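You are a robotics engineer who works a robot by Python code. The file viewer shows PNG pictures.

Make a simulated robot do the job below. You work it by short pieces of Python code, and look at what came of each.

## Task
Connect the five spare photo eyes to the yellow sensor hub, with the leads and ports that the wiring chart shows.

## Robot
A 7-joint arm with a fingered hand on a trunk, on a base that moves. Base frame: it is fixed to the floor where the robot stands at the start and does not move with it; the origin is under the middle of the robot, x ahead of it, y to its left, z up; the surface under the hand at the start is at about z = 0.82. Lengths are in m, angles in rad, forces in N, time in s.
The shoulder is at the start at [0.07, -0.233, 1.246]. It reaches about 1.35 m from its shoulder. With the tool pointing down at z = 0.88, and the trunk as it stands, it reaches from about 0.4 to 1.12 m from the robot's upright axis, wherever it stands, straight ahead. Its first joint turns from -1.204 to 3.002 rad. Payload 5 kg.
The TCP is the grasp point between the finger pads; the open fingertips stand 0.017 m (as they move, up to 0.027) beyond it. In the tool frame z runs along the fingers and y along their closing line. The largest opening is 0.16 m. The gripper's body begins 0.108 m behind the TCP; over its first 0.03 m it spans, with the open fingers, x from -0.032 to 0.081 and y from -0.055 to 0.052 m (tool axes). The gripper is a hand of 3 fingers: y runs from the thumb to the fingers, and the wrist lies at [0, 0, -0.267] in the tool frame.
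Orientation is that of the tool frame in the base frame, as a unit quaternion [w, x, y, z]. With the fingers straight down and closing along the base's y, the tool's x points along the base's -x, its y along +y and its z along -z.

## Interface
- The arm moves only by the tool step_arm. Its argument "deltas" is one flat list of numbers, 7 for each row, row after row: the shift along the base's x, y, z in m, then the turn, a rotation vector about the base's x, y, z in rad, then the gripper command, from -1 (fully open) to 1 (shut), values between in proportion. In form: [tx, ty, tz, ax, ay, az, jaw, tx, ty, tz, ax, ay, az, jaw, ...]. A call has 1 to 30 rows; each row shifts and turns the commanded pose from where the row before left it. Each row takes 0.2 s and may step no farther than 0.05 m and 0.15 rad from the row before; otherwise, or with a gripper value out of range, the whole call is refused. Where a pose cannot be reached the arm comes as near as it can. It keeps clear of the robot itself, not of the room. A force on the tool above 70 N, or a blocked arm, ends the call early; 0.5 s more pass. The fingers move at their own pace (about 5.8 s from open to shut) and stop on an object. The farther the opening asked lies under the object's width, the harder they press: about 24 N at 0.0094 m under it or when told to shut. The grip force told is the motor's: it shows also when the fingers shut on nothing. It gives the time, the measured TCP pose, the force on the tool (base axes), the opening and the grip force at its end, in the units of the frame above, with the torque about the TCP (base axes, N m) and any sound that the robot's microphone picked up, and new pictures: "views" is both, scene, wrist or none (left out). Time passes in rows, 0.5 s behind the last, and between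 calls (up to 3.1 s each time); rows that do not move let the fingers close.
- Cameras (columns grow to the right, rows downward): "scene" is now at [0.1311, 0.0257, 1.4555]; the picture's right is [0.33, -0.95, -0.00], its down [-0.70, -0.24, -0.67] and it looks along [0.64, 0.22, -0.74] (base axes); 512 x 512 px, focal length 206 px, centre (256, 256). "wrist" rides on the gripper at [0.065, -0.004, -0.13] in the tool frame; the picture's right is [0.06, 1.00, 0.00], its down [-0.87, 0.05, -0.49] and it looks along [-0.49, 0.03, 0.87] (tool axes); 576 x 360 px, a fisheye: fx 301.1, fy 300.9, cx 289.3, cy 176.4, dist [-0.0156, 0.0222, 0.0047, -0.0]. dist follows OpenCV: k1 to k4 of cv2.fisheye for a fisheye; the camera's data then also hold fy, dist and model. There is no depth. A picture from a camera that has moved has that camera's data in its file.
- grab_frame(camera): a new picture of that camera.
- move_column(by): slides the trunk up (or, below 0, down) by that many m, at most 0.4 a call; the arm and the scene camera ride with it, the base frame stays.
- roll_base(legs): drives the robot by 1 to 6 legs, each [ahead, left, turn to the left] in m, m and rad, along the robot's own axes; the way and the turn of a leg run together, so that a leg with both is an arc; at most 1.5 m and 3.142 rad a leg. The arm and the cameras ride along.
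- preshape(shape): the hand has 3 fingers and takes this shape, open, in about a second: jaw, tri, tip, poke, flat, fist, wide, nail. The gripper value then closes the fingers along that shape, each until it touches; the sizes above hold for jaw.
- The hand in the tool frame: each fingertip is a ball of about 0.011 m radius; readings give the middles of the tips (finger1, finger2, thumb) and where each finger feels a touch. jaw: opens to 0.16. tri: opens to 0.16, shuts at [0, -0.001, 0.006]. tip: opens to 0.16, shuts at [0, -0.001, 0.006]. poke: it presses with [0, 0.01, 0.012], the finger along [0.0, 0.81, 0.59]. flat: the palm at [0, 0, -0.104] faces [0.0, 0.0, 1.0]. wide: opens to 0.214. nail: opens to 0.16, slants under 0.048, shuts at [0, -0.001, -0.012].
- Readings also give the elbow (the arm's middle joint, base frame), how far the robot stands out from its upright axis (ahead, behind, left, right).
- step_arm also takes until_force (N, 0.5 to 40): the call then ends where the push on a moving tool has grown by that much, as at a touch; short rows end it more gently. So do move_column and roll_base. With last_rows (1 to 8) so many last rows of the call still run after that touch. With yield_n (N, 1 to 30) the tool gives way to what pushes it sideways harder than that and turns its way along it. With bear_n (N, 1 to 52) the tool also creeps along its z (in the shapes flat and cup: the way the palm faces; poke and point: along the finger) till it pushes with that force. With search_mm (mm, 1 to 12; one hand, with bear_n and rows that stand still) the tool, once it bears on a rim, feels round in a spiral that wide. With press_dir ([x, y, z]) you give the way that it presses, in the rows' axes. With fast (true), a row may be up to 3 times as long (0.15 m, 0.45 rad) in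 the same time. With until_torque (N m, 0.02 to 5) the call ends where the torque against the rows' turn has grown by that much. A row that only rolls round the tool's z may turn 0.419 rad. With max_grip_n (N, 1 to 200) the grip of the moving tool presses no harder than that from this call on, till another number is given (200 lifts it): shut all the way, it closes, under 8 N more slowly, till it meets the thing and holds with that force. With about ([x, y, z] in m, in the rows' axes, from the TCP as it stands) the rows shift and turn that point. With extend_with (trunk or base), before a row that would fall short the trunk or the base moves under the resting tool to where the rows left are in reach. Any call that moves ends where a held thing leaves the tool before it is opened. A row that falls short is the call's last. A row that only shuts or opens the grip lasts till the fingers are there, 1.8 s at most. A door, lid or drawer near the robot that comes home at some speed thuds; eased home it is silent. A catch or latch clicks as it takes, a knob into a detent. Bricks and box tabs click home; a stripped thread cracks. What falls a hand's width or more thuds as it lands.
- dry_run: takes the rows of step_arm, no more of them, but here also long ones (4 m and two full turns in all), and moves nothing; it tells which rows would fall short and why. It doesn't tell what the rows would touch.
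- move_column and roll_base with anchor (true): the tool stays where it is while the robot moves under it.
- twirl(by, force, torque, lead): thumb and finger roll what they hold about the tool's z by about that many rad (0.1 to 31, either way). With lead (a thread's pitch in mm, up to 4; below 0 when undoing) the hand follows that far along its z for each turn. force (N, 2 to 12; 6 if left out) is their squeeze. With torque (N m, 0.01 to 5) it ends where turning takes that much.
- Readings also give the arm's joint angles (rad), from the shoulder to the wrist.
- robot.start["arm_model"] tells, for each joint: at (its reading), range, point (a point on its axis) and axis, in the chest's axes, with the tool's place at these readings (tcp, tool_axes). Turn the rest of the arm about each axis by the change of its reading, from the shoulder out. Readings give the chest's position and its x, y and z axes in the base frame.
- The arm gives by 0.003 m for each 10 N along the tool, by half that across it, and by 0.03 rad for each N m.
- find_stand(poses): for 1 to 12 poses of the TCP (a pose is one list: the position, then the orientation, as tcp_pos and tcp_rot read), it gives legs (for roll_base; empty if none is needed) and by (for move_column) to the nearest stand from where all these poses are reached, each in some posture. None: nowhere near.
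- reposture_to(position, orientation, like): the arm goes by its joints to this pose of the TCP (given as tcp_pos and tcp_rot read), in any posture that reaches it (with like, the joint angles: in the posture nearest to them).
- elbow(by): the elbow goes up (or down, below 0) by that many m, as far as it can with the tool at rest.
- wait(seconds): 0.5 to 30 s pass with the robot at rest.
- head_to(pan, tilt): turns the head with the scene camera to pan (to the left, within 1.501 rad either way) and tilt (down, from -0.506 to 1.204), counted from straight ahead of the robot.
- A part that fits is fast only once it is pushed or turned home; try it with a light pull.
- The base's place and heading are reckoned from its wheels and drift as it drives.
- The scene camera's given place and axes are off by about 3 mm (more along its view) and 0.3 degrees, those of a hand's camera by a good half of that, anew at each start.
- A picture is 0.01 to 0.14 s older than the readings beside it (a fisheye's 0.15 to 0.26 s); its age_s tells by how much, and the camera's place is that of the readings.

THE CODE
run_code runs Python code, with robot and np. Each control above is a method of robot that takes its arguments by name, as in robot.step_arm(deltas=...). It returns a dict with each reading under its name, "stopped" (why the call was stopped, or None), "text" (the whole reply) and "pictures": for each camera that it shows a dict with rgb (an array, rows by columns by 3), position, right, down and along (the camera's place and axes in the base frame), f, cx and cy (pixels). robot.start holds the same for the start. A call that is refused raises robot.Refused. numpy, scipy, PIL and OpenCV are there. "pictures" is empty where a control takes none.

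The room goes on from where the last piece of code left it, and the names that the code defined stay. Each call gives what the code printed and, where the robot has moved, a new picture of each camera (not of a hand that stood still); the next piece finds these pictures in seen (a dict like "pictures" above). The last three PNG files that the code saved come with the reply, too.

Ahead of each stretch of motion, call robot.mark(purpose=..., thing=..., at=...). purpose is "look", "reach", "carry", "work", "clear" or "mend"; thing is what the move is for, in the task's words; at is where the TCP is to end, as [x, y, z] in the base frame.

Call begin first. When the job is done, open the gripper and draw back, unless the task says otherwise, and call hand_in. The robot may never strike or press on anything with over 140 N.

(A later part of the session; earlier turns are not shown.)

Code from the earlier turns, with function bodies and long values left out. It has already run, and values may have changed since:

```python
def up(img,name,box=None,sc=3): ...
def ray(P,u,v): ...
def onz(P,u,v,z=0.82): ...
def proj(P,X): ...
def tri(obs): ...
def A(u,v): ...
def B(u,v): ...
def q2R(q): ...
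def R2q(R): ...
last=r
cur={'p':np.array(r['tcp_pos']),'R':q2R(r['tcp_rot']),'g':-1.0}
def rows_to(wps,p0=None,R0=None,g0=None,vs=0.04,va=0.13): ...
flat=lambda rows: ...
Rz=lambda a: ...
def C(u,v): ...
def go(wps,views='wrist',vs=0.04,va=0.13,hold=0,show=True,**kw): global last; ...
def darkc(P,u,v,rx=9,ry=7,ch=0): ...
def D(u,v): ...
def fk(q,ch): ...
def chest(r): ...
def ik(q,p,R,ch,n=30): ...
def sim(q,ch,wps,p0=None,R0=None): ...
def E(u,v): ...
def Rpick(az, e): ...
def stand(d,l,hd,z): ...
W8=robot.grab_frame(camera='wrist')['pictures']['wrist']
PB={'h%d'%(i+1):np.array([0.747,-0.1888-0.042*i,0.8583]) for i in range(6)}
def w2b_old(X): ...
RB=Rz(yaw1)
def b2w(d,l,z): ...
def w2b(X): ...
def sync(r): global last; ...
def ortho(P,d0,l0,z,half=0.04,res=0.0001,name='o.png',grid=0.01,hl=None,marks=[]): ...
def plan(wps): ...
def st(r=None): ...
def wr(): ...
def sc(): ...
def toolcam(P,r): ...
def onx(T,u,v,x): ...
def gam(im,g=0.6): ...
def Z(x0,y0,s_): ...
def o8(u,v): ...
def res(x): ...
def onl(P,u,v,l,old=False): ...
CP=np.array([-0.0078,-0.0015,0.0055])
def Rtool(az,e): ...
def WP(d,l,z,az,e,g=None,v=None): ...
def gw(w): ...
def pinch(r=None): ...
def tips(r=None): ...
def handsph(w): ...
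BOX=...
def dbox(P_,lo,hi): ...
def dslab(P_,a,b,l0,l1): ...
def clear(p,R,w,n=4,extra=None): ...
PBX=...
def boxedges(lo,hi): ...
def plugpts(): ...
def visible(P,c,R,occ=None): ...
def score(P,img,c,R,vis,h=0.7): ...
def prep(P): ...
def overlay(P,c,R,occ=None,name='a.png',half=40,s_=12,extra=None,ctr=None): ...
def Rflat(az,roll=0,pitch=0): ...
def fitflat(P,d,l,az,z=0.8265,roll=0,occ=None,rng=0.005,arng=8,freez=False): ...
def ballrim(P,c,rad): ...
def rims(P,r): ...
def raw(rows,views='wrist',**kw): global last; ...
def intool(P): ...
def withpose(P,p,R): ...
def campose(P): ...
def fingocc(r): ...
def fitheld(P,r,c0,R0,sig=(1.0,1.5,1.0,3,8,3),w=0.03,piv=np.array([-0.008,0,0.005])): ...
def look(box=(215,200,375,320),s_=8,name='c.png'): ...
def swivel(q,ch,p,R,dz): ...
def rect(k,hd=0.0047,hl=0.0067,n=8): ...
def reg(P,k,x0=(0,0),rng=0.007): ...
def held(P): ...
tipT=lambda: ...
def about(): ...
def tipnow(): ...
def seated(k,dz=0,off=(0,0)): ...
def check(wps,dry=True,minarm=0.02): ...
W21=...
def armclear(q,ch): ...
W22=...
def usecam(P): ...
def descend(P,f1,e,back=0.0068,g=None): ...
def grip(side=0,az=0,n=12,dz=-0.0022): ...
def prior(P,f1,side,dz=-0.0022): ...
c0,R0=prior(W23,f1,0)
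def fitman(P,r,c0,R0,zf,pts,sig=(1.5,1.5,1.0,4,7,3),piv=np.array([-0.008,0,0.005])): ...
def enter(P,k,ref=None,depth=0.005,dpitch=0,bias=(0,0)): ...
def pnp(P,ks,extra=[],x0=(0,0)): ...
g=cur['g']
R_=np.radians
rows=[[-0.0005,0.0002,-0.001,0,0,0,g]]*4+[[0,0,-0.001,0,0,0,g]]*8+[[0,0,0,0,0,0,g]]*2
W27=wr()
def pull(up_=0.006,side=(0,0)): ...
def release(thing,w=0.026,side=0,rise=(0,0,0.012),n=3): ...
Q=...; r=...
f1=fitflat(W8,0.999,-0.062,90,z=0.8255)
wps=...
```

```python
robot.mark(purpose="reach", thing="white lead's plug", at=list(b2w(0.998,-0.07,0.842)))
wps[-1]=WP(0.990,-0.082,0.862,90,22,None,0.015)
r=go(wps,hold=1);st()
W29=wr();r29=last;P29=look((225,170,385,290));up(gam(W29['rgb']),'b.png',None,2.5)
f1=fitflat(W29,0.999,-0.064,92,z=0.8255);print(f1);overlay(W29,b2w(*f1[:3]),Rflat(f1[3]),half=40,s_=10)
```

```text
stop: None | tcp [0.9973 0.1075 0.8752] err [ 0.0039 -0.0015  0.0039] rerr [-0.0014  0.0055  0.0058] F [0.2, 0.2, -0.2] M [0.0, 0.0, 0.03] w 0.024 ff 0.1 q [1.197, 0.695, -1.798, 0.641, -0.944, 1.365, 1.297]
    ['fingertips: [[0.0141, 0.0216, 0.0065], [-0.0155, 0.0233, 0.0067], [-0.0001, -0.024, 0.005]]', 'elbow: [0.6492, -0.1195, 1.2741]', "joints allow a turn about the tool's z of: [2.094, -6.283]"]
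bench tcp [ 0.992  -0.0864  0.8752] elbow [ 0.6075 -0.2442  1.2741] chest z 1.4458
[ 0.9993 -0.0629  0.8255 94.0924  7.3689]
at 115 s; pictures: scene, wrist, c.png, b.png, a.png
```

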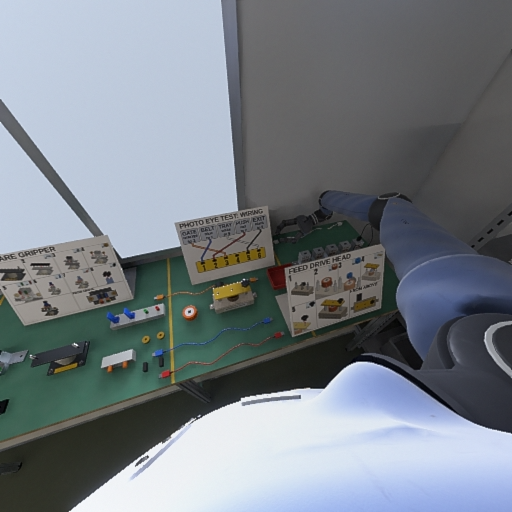

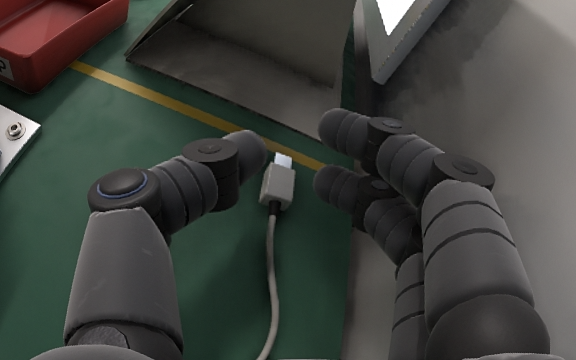

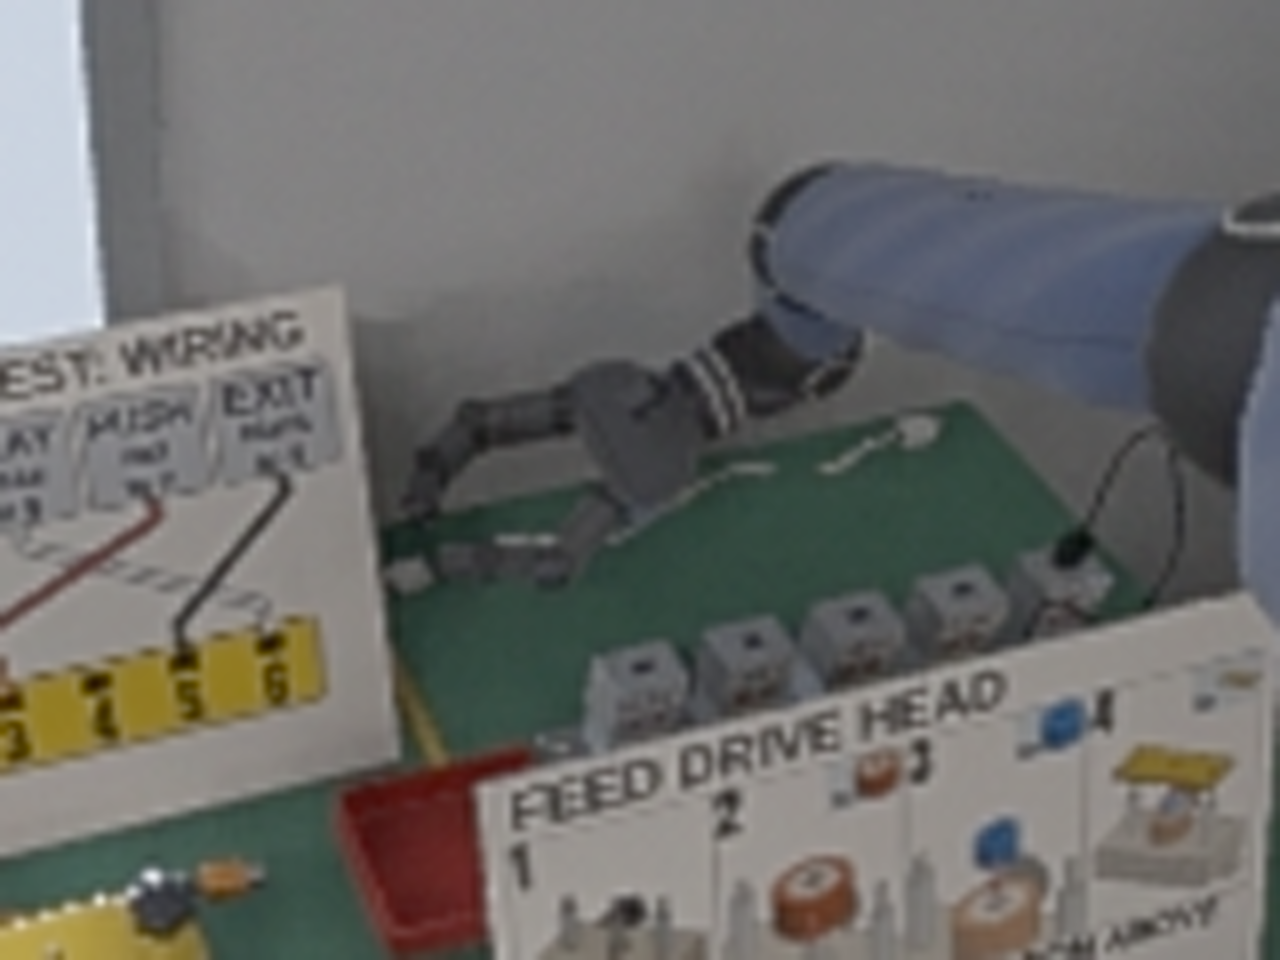

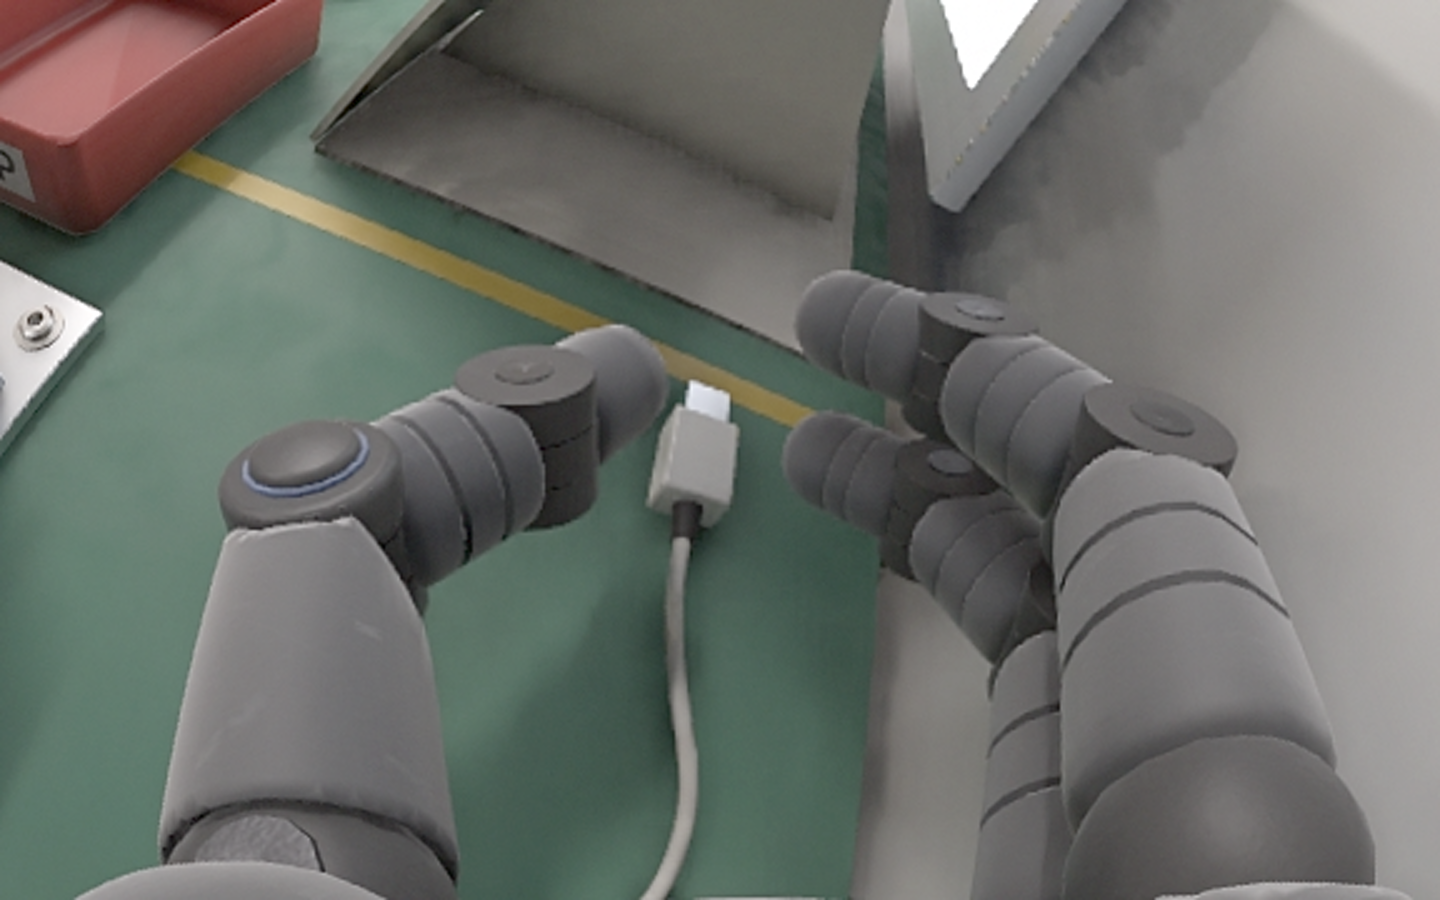

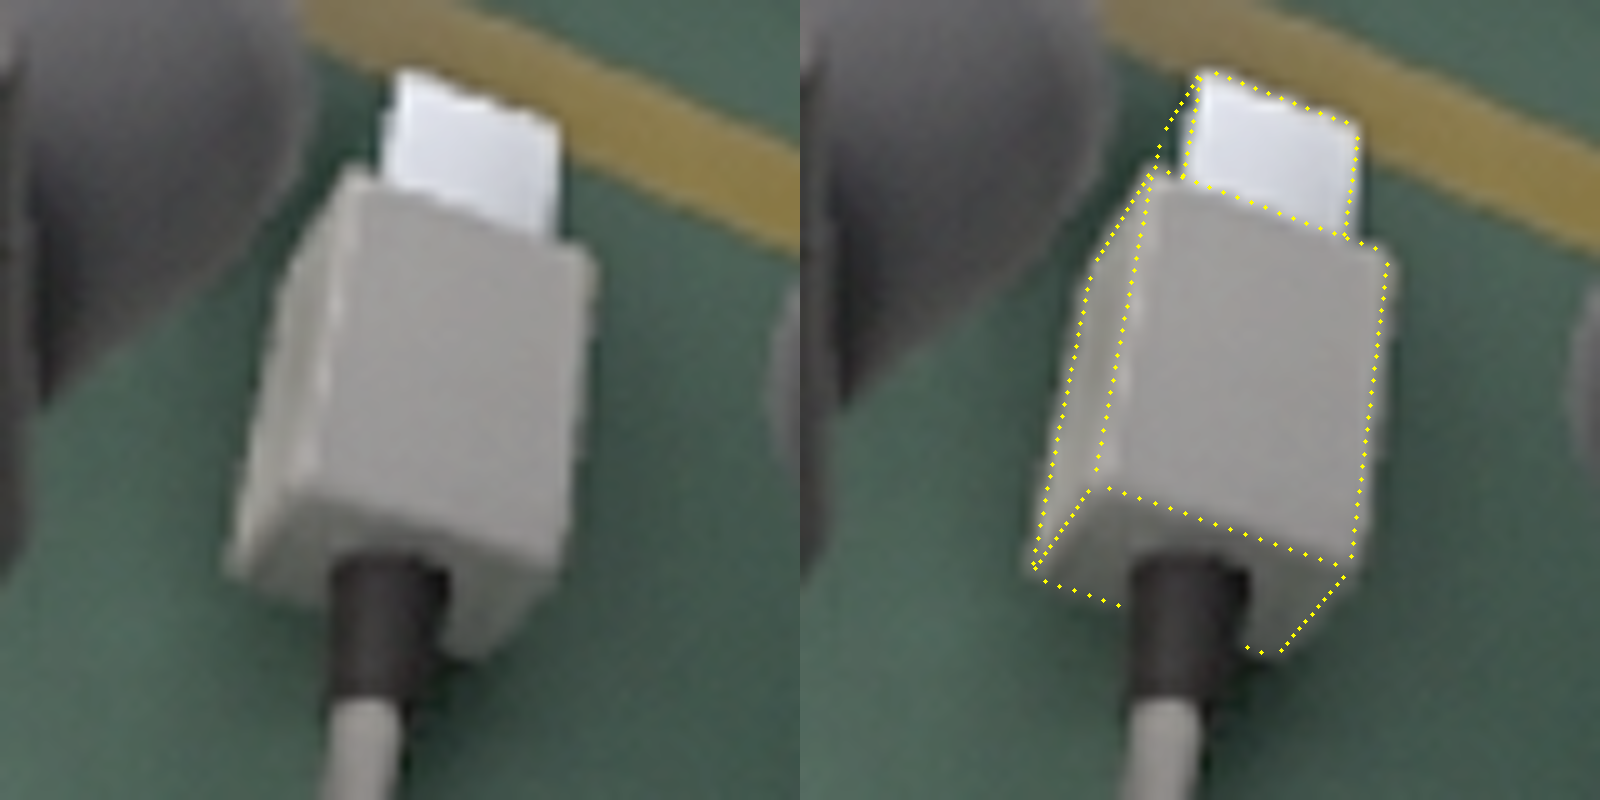

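```python
Xw,e=tri([(W21,*B(1035,217)),(W22,*B(1183,252)),(W29,*B(957,212))]);print(w2b(Xw),e)
PBX[0][0][1]=-0.0089;PBX[0][1][1]=0.0089;PP,PD=plugpts()
if w2b(Xw)[0]>1.077:
    f1[3]=93;f1[0]-=0.0015
    r=descend(W29,f1,22,back=0.0075)
    W30=wr();f1=fitflat(W30,0.999,-0.063,94,z=0.8255,rng=0.003,arng=4)
    def rel(P,f1):
        usecam(P);a=np.radians(f1[3]);d=w2b(cur['p']+cur['R'].apply(CP))-f1[:3];o=np.array([d[0]*np.cos(a)+d[1]*np.sin(a),-d[0]*np.sin(a)+d[1]*np.cos(a),d[2]]);print(f1,'pinch along/left/up',o);return o
    rel(W30,f1);overlay(W30,b2w(*f1[:3]),Rflat(f1[3]),half=60,s_=7)
```

```text
[1.0749 0.0947 0.8525] [0.0032, 0.0043, 0.0013]
at 115 s; pictures: none, as the robot has not moved
```

```python
f1[3]=92;f1[0]-=0.002
r=descend(W29,f1,22,back=0.0075)
W30=wr();f1=fitflat(W30,0.999,-0.063,94,z=0.8255,rng=0.003,arng=4)
def rel(P,f1):
    usecam(P);a=np.radians(f1[3]);d=w2b(cur['p']+cur['R'].apply(CP))-f1[:3];o=np.array([d[0]*np.cos(a)+d[1]*np.sin(a),-d[0]*np.sin(a)+d[1]*np.cos(a),d[2]]);print(f1,'pinch along/left/up',o);return o
rel(W30,f1);overlay(W30,b2w(*f1[:3]),Rflat(f1[3]),half=60,s_=7)
```

```text
clear [(0.0035, 'table', 0), (0.0109, 'wall', 21), (0.0781, 'board', 41), (0.0818, 'winframe', 10), (0.0886, 'GATE', 1), (0.0986, 'chart', 0)] ik 0.0 [ 1.18  0.6  -1.9   0.51 -0.84  1.47  1.34]
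every row is in reach
stop: stopped in row 11: the force on the tool changed by as much as was asked; the commanded pose now lies on the row's line, as far along as the tool got | tcp [0.9994 0.12   0.8436] err [ 0.0006 -0.0018  0.0063] rerr [0.0036 0.0003 0.0034] F [0.2, 0.1, 0.5] M [0.04, -0.01, 0.01] w 0.0239 ff 0.2 q [1.178, 0.611, -1.897, 0.522, -0.843, 1.468, 1.33]
    ['fingertips: [[0.0141, 0.0216, 0.0065], [-0.0155, 0.0233, 0.0067], [-0.0001, -0.024, 0.005]]', 'elbow: [0.6594, -0.08, 1.2511]', "joints allow a turn about the tool's z of: [1.745, -5.934]", "stopped in row 11: the force on the tool changed by as much as was asked; the commanded pose now lies on the row's line, as far along as the tool got"]
[ 0.9979 -0.0722  0.8343] [[ 1.0104 -0.06    0.861 ]
 [ 1.0237 -0.0693  0.8361]
 [ 0.9742 -0.0742  0.8331]]
[ 1.0008 -0.0655  0.8255 94.3995  8.147 ] pinch along/left/up [-0.006   0.003   0.0085]
at 118 s; pictures: scene, wrist, a.png
```

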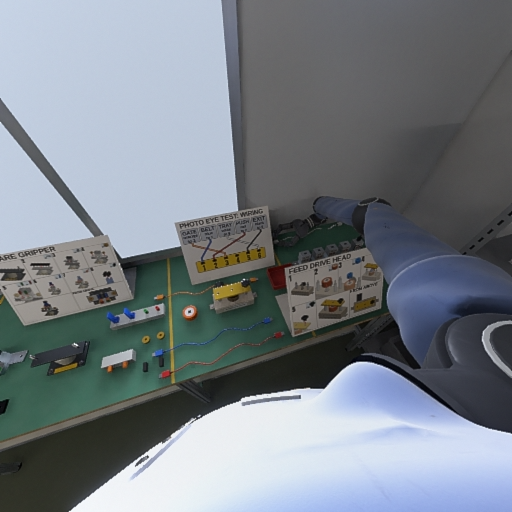

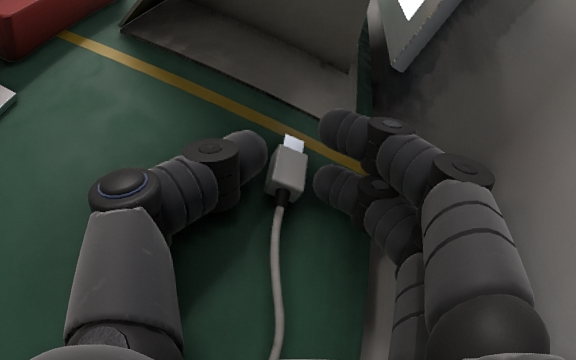

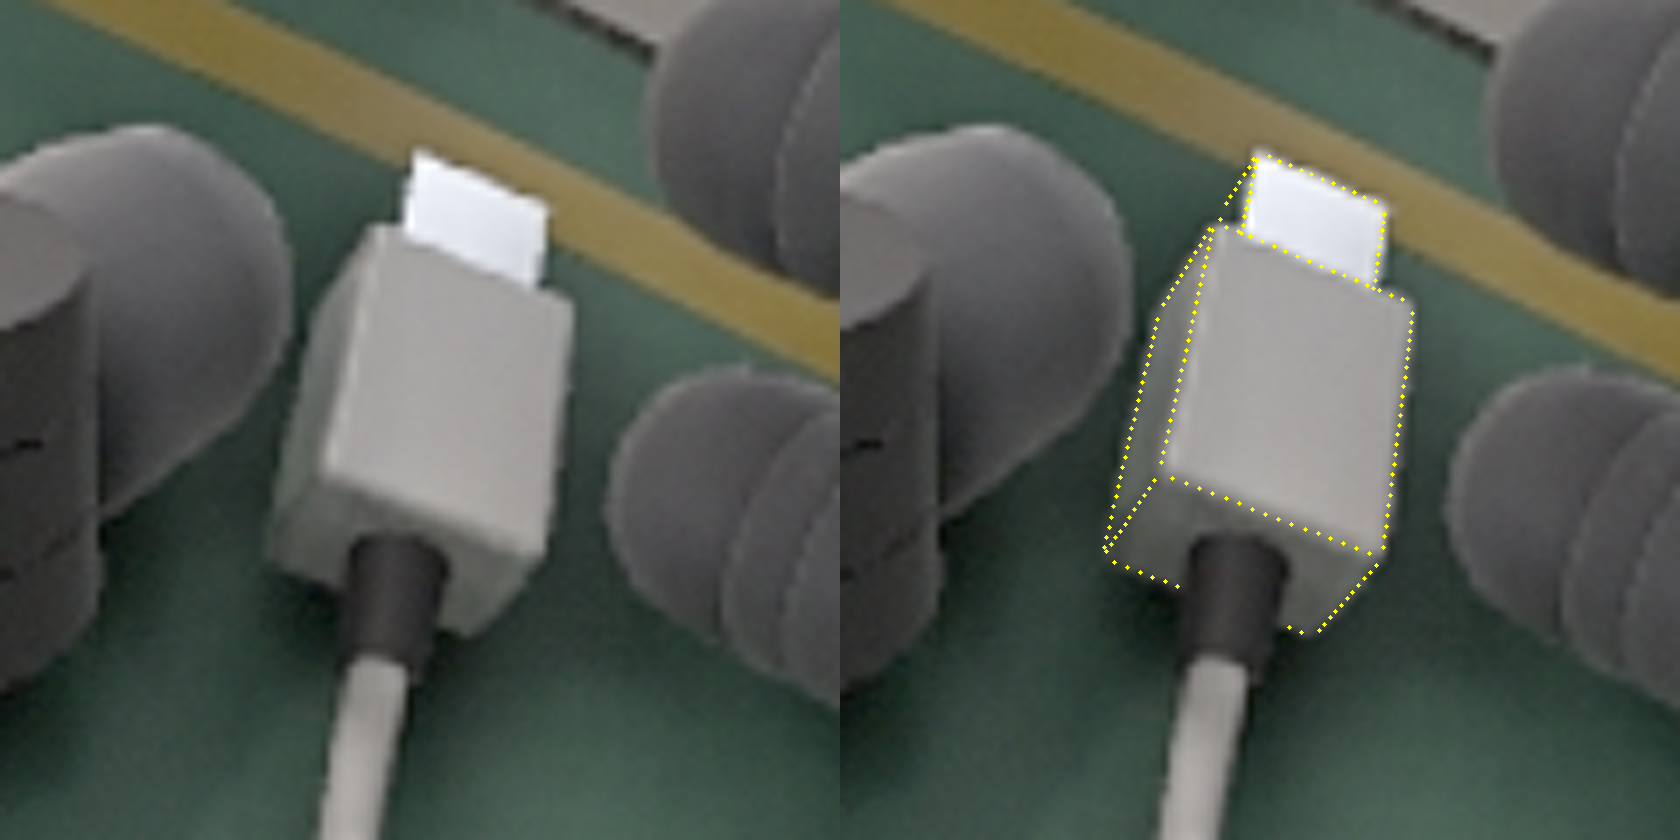

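```python
def grip(P,f1,back=0.0075,left=0.0015,n=11,dz=-0.0026):
    global c0,R0
    o=rel(P,f1);a=np.radians(f1[3]);al=float(np.clip(-back-o[0],-0.003,0.003));sd=float(np.clip(left-o[1],-0.003,0.003))
    sx,sy=al*np.cos(a)-sd*np.sin(a),al*np.sin(a)+sd*np.cos(a)
    c0,R0=prior(P,f1,0,dz);c0=c0+R0.apply([-al,0,0])
    r=raw([[sx,sy,dz*0.3,0,0,0,gw(0.020)],[0,0,dz*0.7,0,0,0,gw(0.016)],[0,0,0,0,0,0,gw(0.016)],[0,0,0,0,0,0,1],[0,0,0,0,0,0,1]],max_grip_n=n);print(tips());return r
r=grip(W30,f1,left=0.002,dz=-0.0028)
robot.mark(purpose="carry", thing="white lead's plug to hub port 6", at=list(b2w(0.735,-0.40,0.885)))
r=raw([[-0.002,-0.002,0.007,0,0,0,1]]*5+[[0,0,0,0,0,0,1]])
W31=wr();r31=last
hc,hR=fitheld(W31,r31,c0,R0);zf=overlay(intool(W31),hc,hR,None,half=42,s_=10)
print(hR.inv().apply(np.array(r31['touch'][1:])-hc))
def hang(d,l,z,az,e,v=0.025,off=0.055): return WP(d+off*np.cos(R_(az)),l+off*np.sin(R_(az)),z,az,e,None,v)
wps=[WP(0.965,-0.12,1.05,88,28,None,0.025),hang(0.945,-0.18,1.30,75,32)]+[hang(0.935,-0.17,1.30,a,35) for a in (35,-5,-45,-80)]+[WP(0.95,-0.29,1.24,-90,40,None,0.02),WP(0.965,-0.41,1.14,-90,45,None,0.02)]
print(check(wps))
```

```text
[ 1.0008 -0.0655  0.8255 94.3995  8.147 ] pinch along/left/up [-0.006   0.003   0.0085]
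wrist_force: [0.4, -0.1, 0.4] | mean force: [-0.1, 0.32, -0.03] | moment: [-0.02, -0.01, -0.02] | width: 0.0133 | finger_force: 11.2 | fingertips: [[0.0156, 0.0093, 0.0035], [-0.0143, 0.019, 0.0061], [-0.0003, -0.0143, 0.0028]] | touch: [-, [-0.0121, 0.0117, 0.0053], [-0.004, -0.0051, 0.0038]] | joint angles: [1.175, 0.602, -1.906, 0.506, -0.829, 1.48, 1.337]
pinch [ 0.9986 -0.0712  0.8314] Fb [ 0.3742 -0.1732  0.4   ]
[[ 0.9993 -0.0634  0.8561]
 [ 1.02   -0.0691  0.8329]
 [ 0.984  -0.0735  0.8343]]
wrist_force: [0.4, -0.1, 1.0] | moment: [-0.02, 0.0, 0.02] | width: 0.0131 | finger_force: 10.9 | fingertips: [[0.0156, 0.0093, 0.0035], [-0.0153, 0.0186, 0.0066], [-0.0003, -0.0143, 0.0028]] | touch: [-, [-0.012, 0.0104, 0.0048], [-0.0044, -0.0047, 0.0035]] | joint angles: [1.215, 0.689, -1.848, 0.646, -0.92, 1.398, 1.295]
pinch [ 0.9867 -0.0826  0.8648] Fb [ 0.3742 -0.1732  1.    ]
-5.466 [ 0.5 -1.5  0.3  2.4 -2.1  0.7] tip [-0.0009  0.0041  0.038 ]
-5.381 [ 0.6 -1.8  0.3  2.7 -1.6  1.2] tip [-0.001   0.0039  0.0381]
-5.315 [ 0.5 -1.5  0.2  1.7 -2.9  0.7] tip [-0.0005  0.0042  0.0378]
[[-0.009  -0.0082  0.0067]
 [-0.0088  0.0088  0.0076]]
clear [(-0.0252, 'rack', 41), (0.0274, 'wall', 21), (0.0376, 'board', 41), (0.0552, 'gus2', 42), (0.0564, 'table', 20), (0.079, 'chart', 10)] ik 0.635 [ 0.27  0.75  0.85  1.55 -1.47 -1.42  3.  ]
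would fall short: row 9, 10, 11, 12, 13, 14, 15, 16 (row 9: joint 5, 7 at its end (1 is at the shoulder); short by 0.006 m and 0.14 rad; another posture of the arm reaches the last pose; with extend_with the robot looks for a place from which the rows are in reach)
False
at 122 s; pictures: scene, wrist, a.png
```

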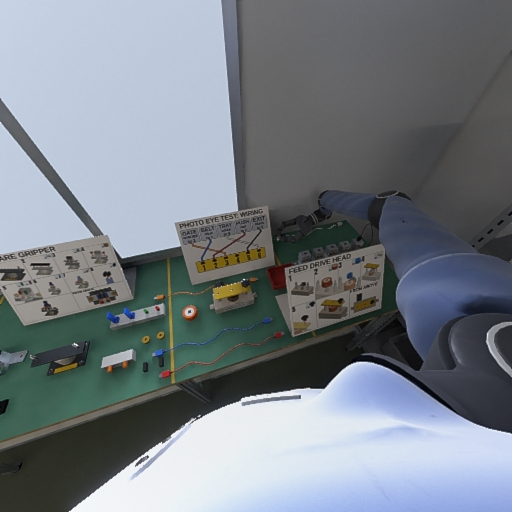

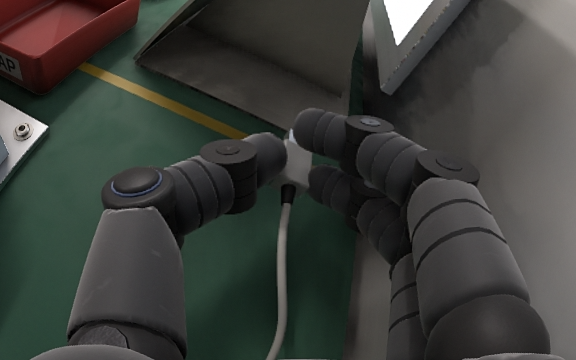

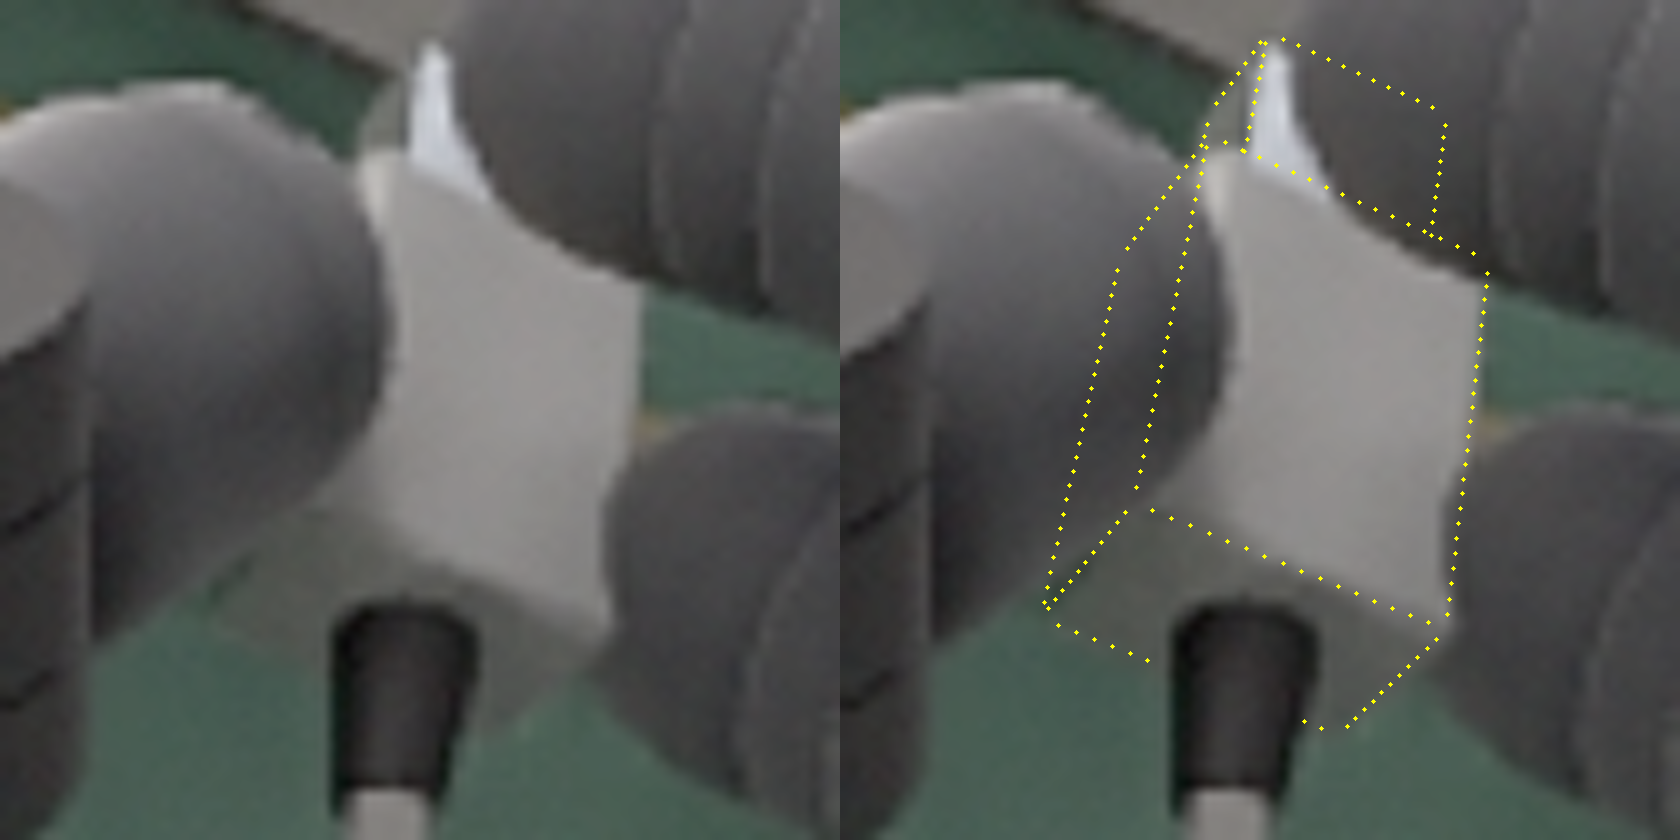

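```python
def msim(wps,dz=0,dl=0,dd=0,q=None,show=True):
    c=chest(last);c=(c[0]+RB.apply([dd,dl,dz]),c[1]);q=np.array(last['joint angles']) if q is None else q
    for w in wps:
        o=sim(q,c,[w[:3]]);q=o[-1][0]
        if show:print('   ',np.round(w2b(w[0]),2),round(max(e for _,e in o),3),np.round(q,2),armclear(q,c))
    return q
for dz in (0,0.1):
    print('reverse via 180, dz',dz)
    msim([WP(0.95,-0.12,1.1,90,45),WP(0.93,-0.10,1.22,105,80),WP(0.87,-0.12,1.23,150,105),WP(0.85,-0.17,1.23,180,108),WP(0.88,-0.24,1.22,235,100),WP(0.92,-0.40,1.08,235,95),WP(0.75,-0.40,0.93,180,104)],dz)
print('right picks')
for d,l,az,e in ((0.98,-0.40,-72,22),(0.95,-0.45,-90,22),(0.95,-0.45,-90,32),(0.95,-0.45,-75,30),(0.95,-0.45,-105,30),(0.95,-0.35,-90,30)):
    q=msim([WP(0.9,-0.2,1.03,135,70),WP(0.82,-0.3,1.0,180,105),WP(0.9,-0.36,1.03,235,75),WP(d,l+0.03,0.93,az,45)],show=False);msim([WP(d,l,0.833,az,e)],q=q)
```

```text
reverse via 180, dz 0
    [ 0.95 -0.12  1.11] 0.0 [ 1.49  1.03 -1.55  1.28 -1.27  0.72  1.52] [0.265 0.09  0.169]
    [ 0.93 -0.09  1.23] 0.0 [ 2.01  0.87 -1.99  1.53 -1.44  0.44  1.55] [0.434 0.099 0.225]
    [ 0.86 -0.12  1.23] 0.0 [ 2.16  0.98 -2.07  1.96 -1.42  0.03  1.05] [0.39  0.236 0.182]
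    [ 0.84 -0.17  1.23] 0.0 [ 2.21  1.19 -2.08  2.   -1.33  0.02  0.39] [0.372 0.28  0.122]
    [ 0.88 -0.25  1.22] 0.0 [ 2.19  1.11 -2.17  1.63 -1.37  0.34 -0.86] [0.407 0.188 0.14 ]
    [ 0.92 -0.41  1.08] 0.0 [ 1.98  1.05 -2.29  1.24 -1.23  0.36 -1.17] [0.335 0.135 0.158]
    [ 0.74 -0.4   0.93] 0.0 [ 1.87  1.49 -2.25  1.76 -0.96 -0.11 -0.16] [0.074 0.361 0.073]
reverse via 180, dz 0.1
    [ 0.95 -0.12  1.11] 0.0 [ 1.36  1.   -1.56  1.22 -1.17  0.71  1.47] [0.3  0.09 0.18]
    [ 0.93 -0.09  1.23] 0.0 [ 1.76  0.91 -1.8   1.53 -1.44  0.28  1.54] [0.456 0.099 0.212]
    [ 0.86 -0.12  1.23] 0.0 [ 1.87  1.03 -1.89  1.96 -1.43 -0.14  1.04] [0.39  0.236 0.17 ]
    [ 0.84 -0.17  1.23] 0.0 [ 1.88  1.23 -1.89  2.   -1.28 -0.13  0.36] [0.372 0.28  0.113]
    [ 0.88 -0.25  1.22] 0.0 [ 1.9   1.17 -1.95  1.63 -1.33  0.2  -0.88] [0.407 0.188 0.128]
    [ 0.92 -0.41  1.08] 0.0 [ 1.71  1.07 -2.07  1.18 -1.19  0.26 -1.2 ] [0.335 0.133 0.155]
    [ 0.74 -0.4   0.93] 0.0 [ 1.45  1.42 -2.02  1.67 -0.77 -0.13 -0.19] [0.074 0.361 0.08 ]
right picks
    [ 0.98 -0.4   0.84] 0.0 [ 1.45  0.51 -2.56  1.13 -1.22 -0.73 -1.26] [0.137 0.099 0.4  ]
    [ 0.95 -0.45  0.84] 0.0 [ 1.37  0.44 -2.57  0.84 -1.34 -0.45 -1.2 ] [0.135 0.048 0.432]
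    [ 0.95 -0.45  0.84] 0.0 [ 1.46  0.52 -2.57  0.96 -1.23 -0.36 -1.25] [0.164 0.054 0.393]
    [ 0.95 -0.45  0.84] 0.0 [ 1.52  0.63 -2.56  1.19 -1.1  -0.65 -1.37] [0.141 0.116 0.335]
    [ 0.95 -0.45  0.84] 0.0 [ 1.31  0.37 -2.57  0.51 -1.37 -0.1  -1.3 ] [ 0.127 -0.009  0.472]
    [ 0.95 -0.35  0.84] 0.0 [ 1.47  0.41 -2.57  1.03 -1.37 -0.35 -1.09] [0.172 0.052 0.455]
at 122 s; pictures: none, as the robot has not moved
```

```python
wps=[WP(0.95,-0.11,1.08,90,45,None,0.022),WP(0.93,-0.085,1.21,110,78,None,0.02),WP(0.885,-0.10,1.24,150,102),WP(0.865,-0.15,1.245,185,106)]
if check(wps):
    r=go(wps,hold=1,va=0.09);st()
    W32=wr();r32=last;P32=look((215,90,395,290),6);up(gam(W32['rgb']),'b.png',None,2.5)
```

```text
clear [(0.0281, 'wall', 21), (0.0547, 'table', 20), (0.0653, 'chart', 10), (0.079, 'GATE', 1), (0.0899, 'BELT', 1), (0.1032, 'winframe', 21)] ik 0.0 [ 2.2   1.13 -2.06  1.95 -1.34  0.09  0.31]
every row is in reach
stop: None | tcp [0.8771 0.0191 1.2499] err [0.0008 0.0018 0.0018] rerr [ 0.0043 -0.0051 -0.0009] F [0.0, 0.6, -0.9] M [-0.02, 0.01, 0.01] w 0.0111 ff 11.1 q [2.36, 1.091, -2.279, 1.967, -1.234, 0.126, 0.34]
    ['fingertips: [[0.0152, 0.0088, 0.0025], [-0.0157, 0.0163, 0.0058], [-0.0006, -0.0151, 0.0046]]', 'touch: [-, [-0.0116, 0.0094, 0.0051], [-0.005, -0.0068, 0.0039]]', 'elbow: [0.4819, -0.3112, 1.6332]', "joints allow a turn about the tool's z of: [2.618, -3.316]"]
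bench tcp [ 0.8573 -0.1507  1.2499] elbow [ 0.4073 -0.4011  1.6332] chest z 1.4474
at 130 s; pictures: scene, wrist, c.png, b.png
```

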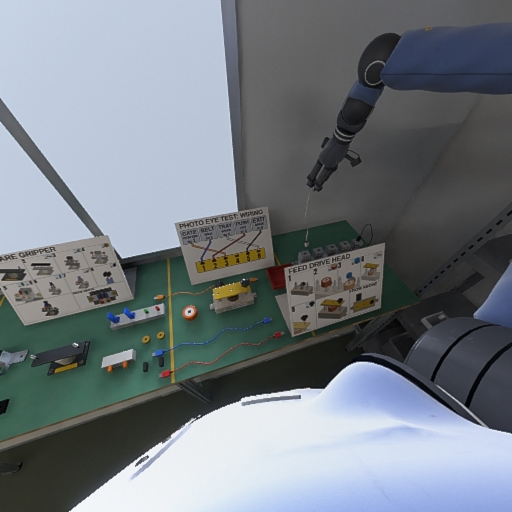

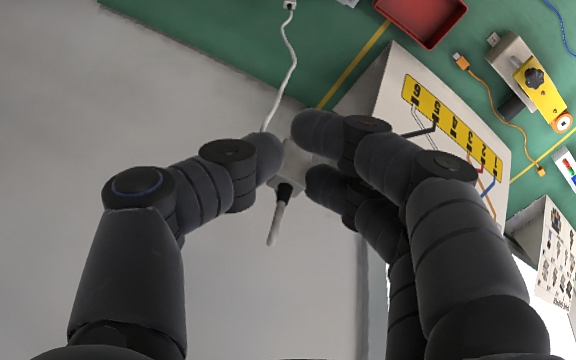

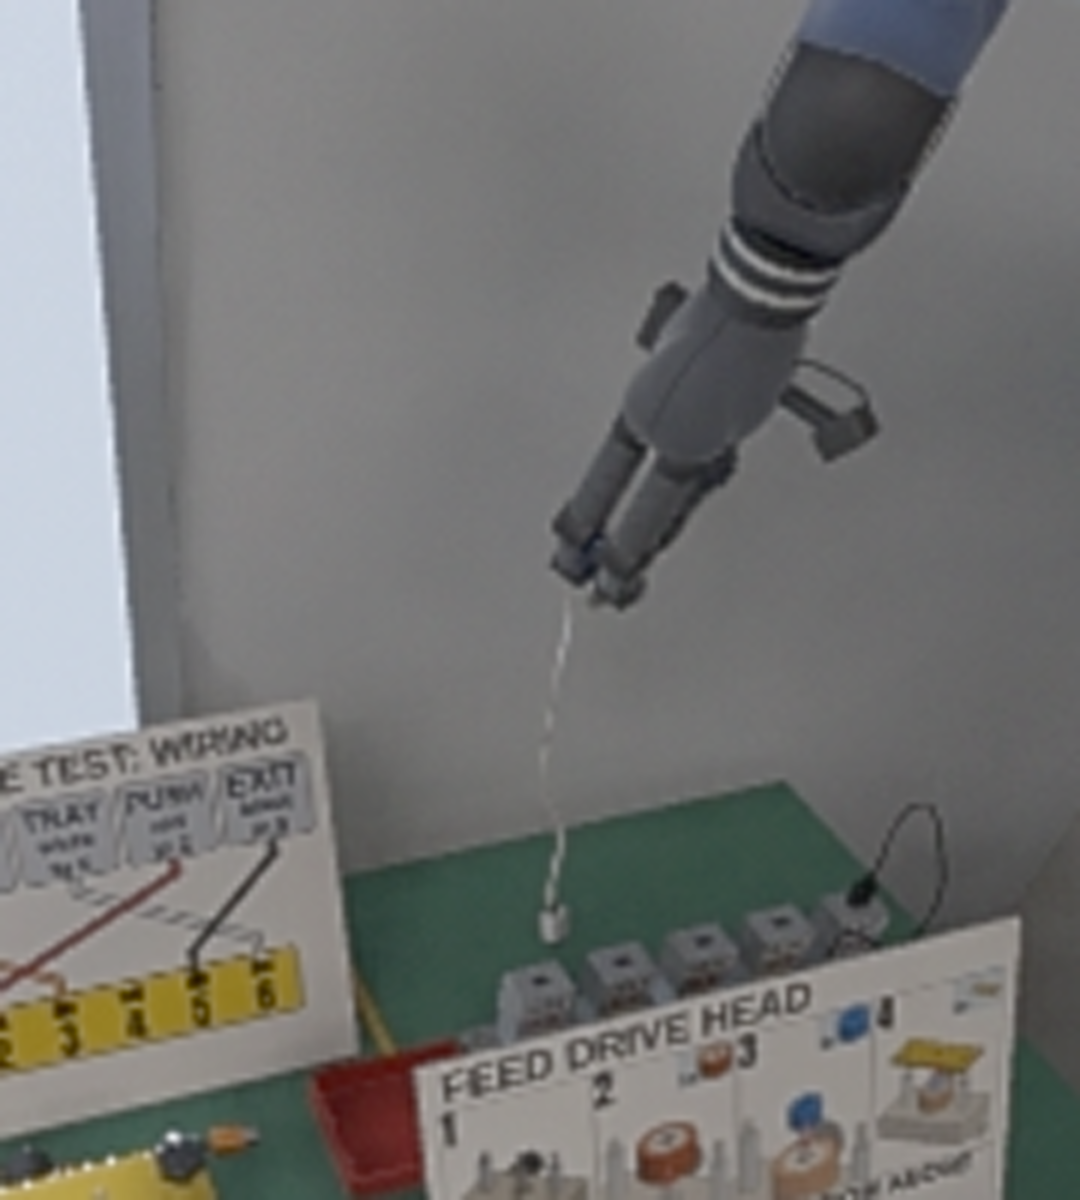

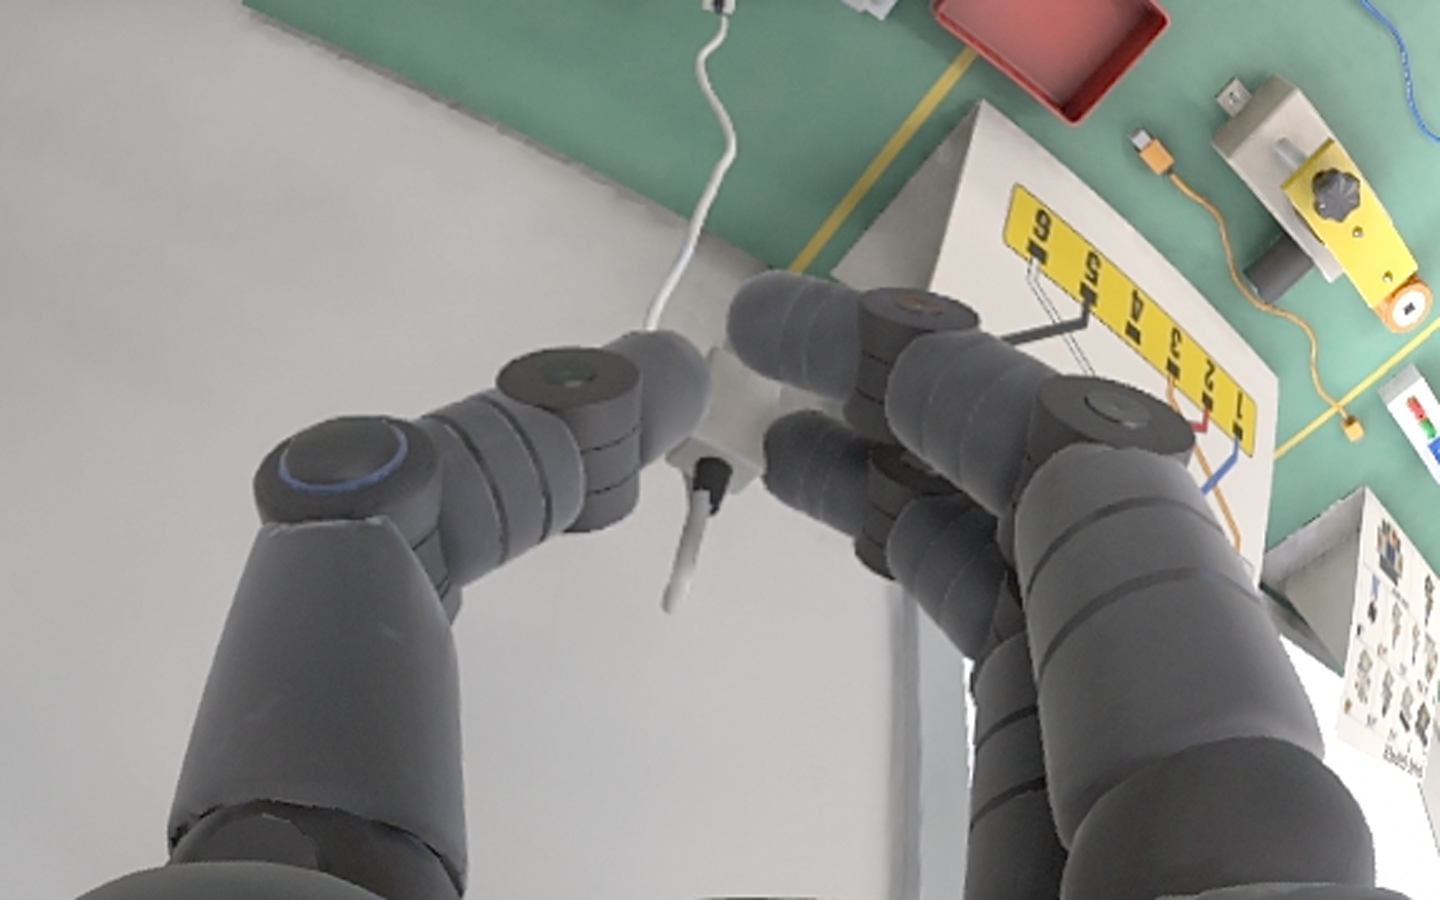

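```python
zc=Z(215,90,6);Xh,e=tri([(W32,*B(722,5)),(P32,*zc(552,900))]);print(w2b(Xh),e,pinch())
```

```text
[ 0.8743 -0.1844  0.9225] [0.0108, 0.0108] [ 0.8662 -0.1483  1.2468]
at 130 s; pictures: none, as the robot has not moved
```

```python
ims=[];ws=[];PS=[];WS=[]
for i in range(4):
    r=robot.wait(seconds=0.5);P=sc();Wx=wr();PS.append(P);WS.append(Wx);print(r['t'])
    ims.append(gam(P['rgb'][185:265,285:335],0.7));ws.append(gam(Wx['rgb'][0:50,265:315]))
up(np.concatenate([np.concatenate(ims,1),np.concatenate(ws,1)],0),'a.png',None,8)
```

```text
133.6
134.4
134.9
135.4
at 135 s; pictures: scene, wrist, a.png
```

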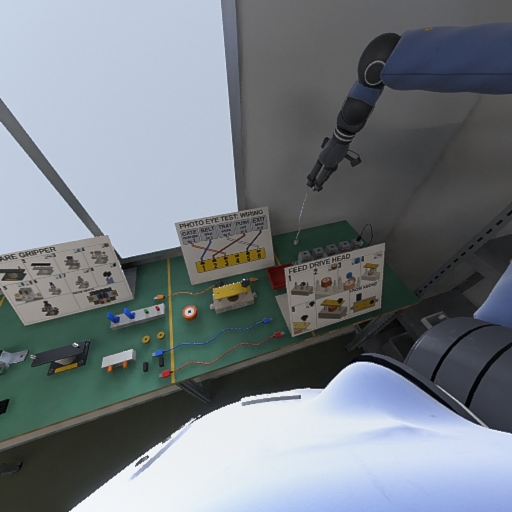

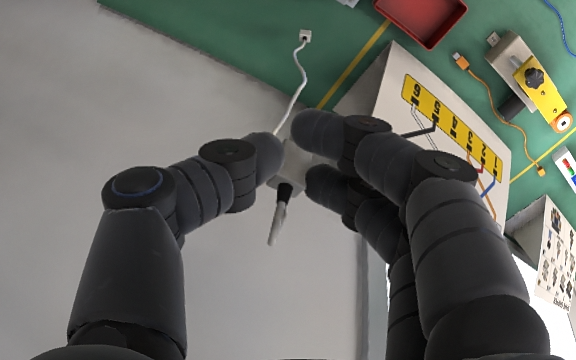

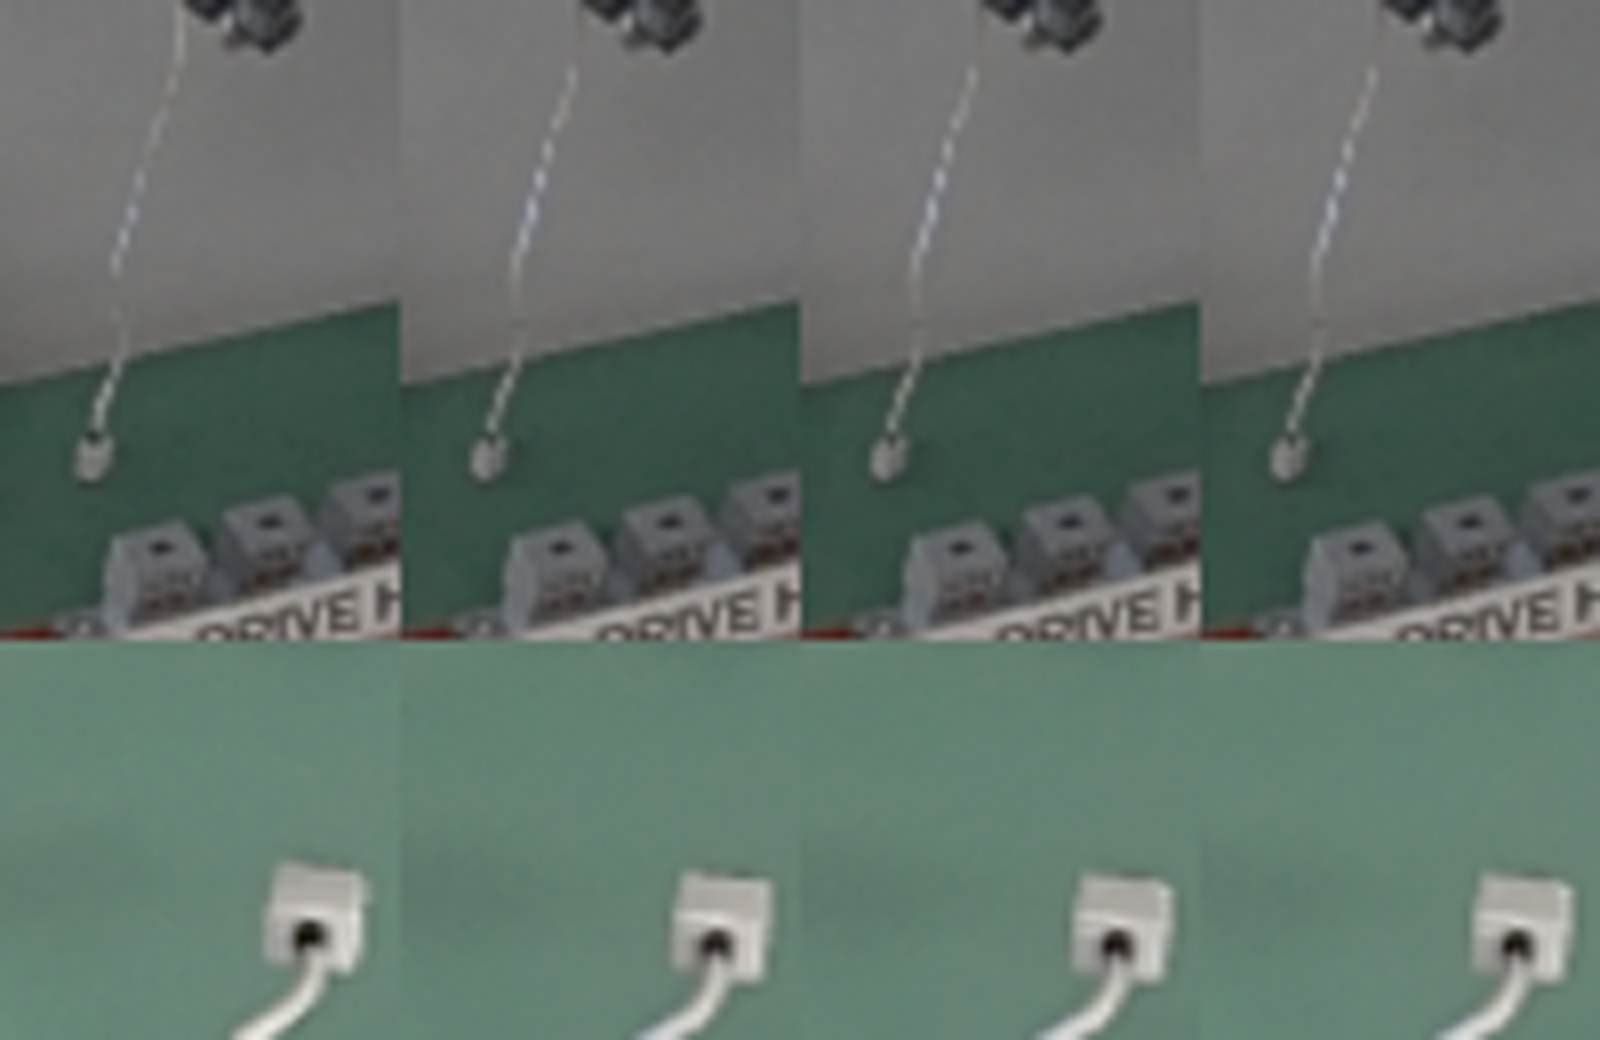

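```python
Xh,e=tri([(WS[-1],304.2,37.6),(PS[-1],296,239.5)]);Xh=w2b(Xh);print(Xh,e,Xh-pinch())
off=np.linalg.norm((Xh-pinch())[:2]);drop=pinch()[2]-Xh[2]+0.038;zt=0.82+drop;print(off,drop,zt)
wps=[hang(0.945,-0.125,zt+0.02,235,102,0.012,off),hang(0.945,-0.13,zt-0.003,240,100,0.006,off),hang(0.945,-0.19,zt-0.015,245,98,0.012,off),hang(0.947,-0.29,zt-0.06,245,95,0.015,off),hang(0.95,-0.38,zt-0.16,240,95,0.018,off)]
if check(wps):
    r=go(wps,hold=1,va=0.07);st()
    W33=wr();r33=last;P33=look((235,150,395,290),8);up(gam(W33['rgb']),'b.png',None,2.5)
```

```text
[ 0.9119 -0.1391  0.9042] [0.0046, 0.0046] [ 0.0457  0.0092 -0.3426]
0.04665676892523108 0.3805681536679238 1.2005681536679238
clear [(0.0851, 'wall', 1), (0.1174, 'plugEXIT', 10), (0.1416, 'EXIT', 10), (0.1466, 'PUSH', 20), (0.1492, 'rack', 42), (0.171, 'TRAY', 20)] ik 0.0 [ 2.01  0.96 -2.56  1.18 -1.01  0.51 -1.19]
every row is in reach
stop: None | tcp [ 0.9932 -0.2402  1.0438] err [-0.0013  0.0009 -0.0016] rerr [-0.0011  0.0011  0.0062] F [-0.1, -0.1, -0.9] M [-0.03, -0.03, 0.01] w 0.0112 ff 10.9 q [1.855, 1.049, -2.192, 1.155, -1.225, 0.34, -1.323]
    ['fingertips: [[0.0152, 0.0088, 0.0025], [-0.0157, 0.0163, 0.0058], [-0.0006, -0.0151, 0.0046]]', 'touch: [-, [-0.0126, 0.0097, 0.0053], [-0.0037, -0.0058, 0.0052]]', 'elbow: [0.5556, -0.2811, 1.5148]', "joints allow a turn about the tool's z of: [4.363, -1.745]"]
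bench tcp [ 0.9228 -0.4272  1.0438] elbow [ 0.4853 -0.3854  1.5148] chest z 1.448
at 145 s; pictures: scene, wrist, c.png, b.png
```

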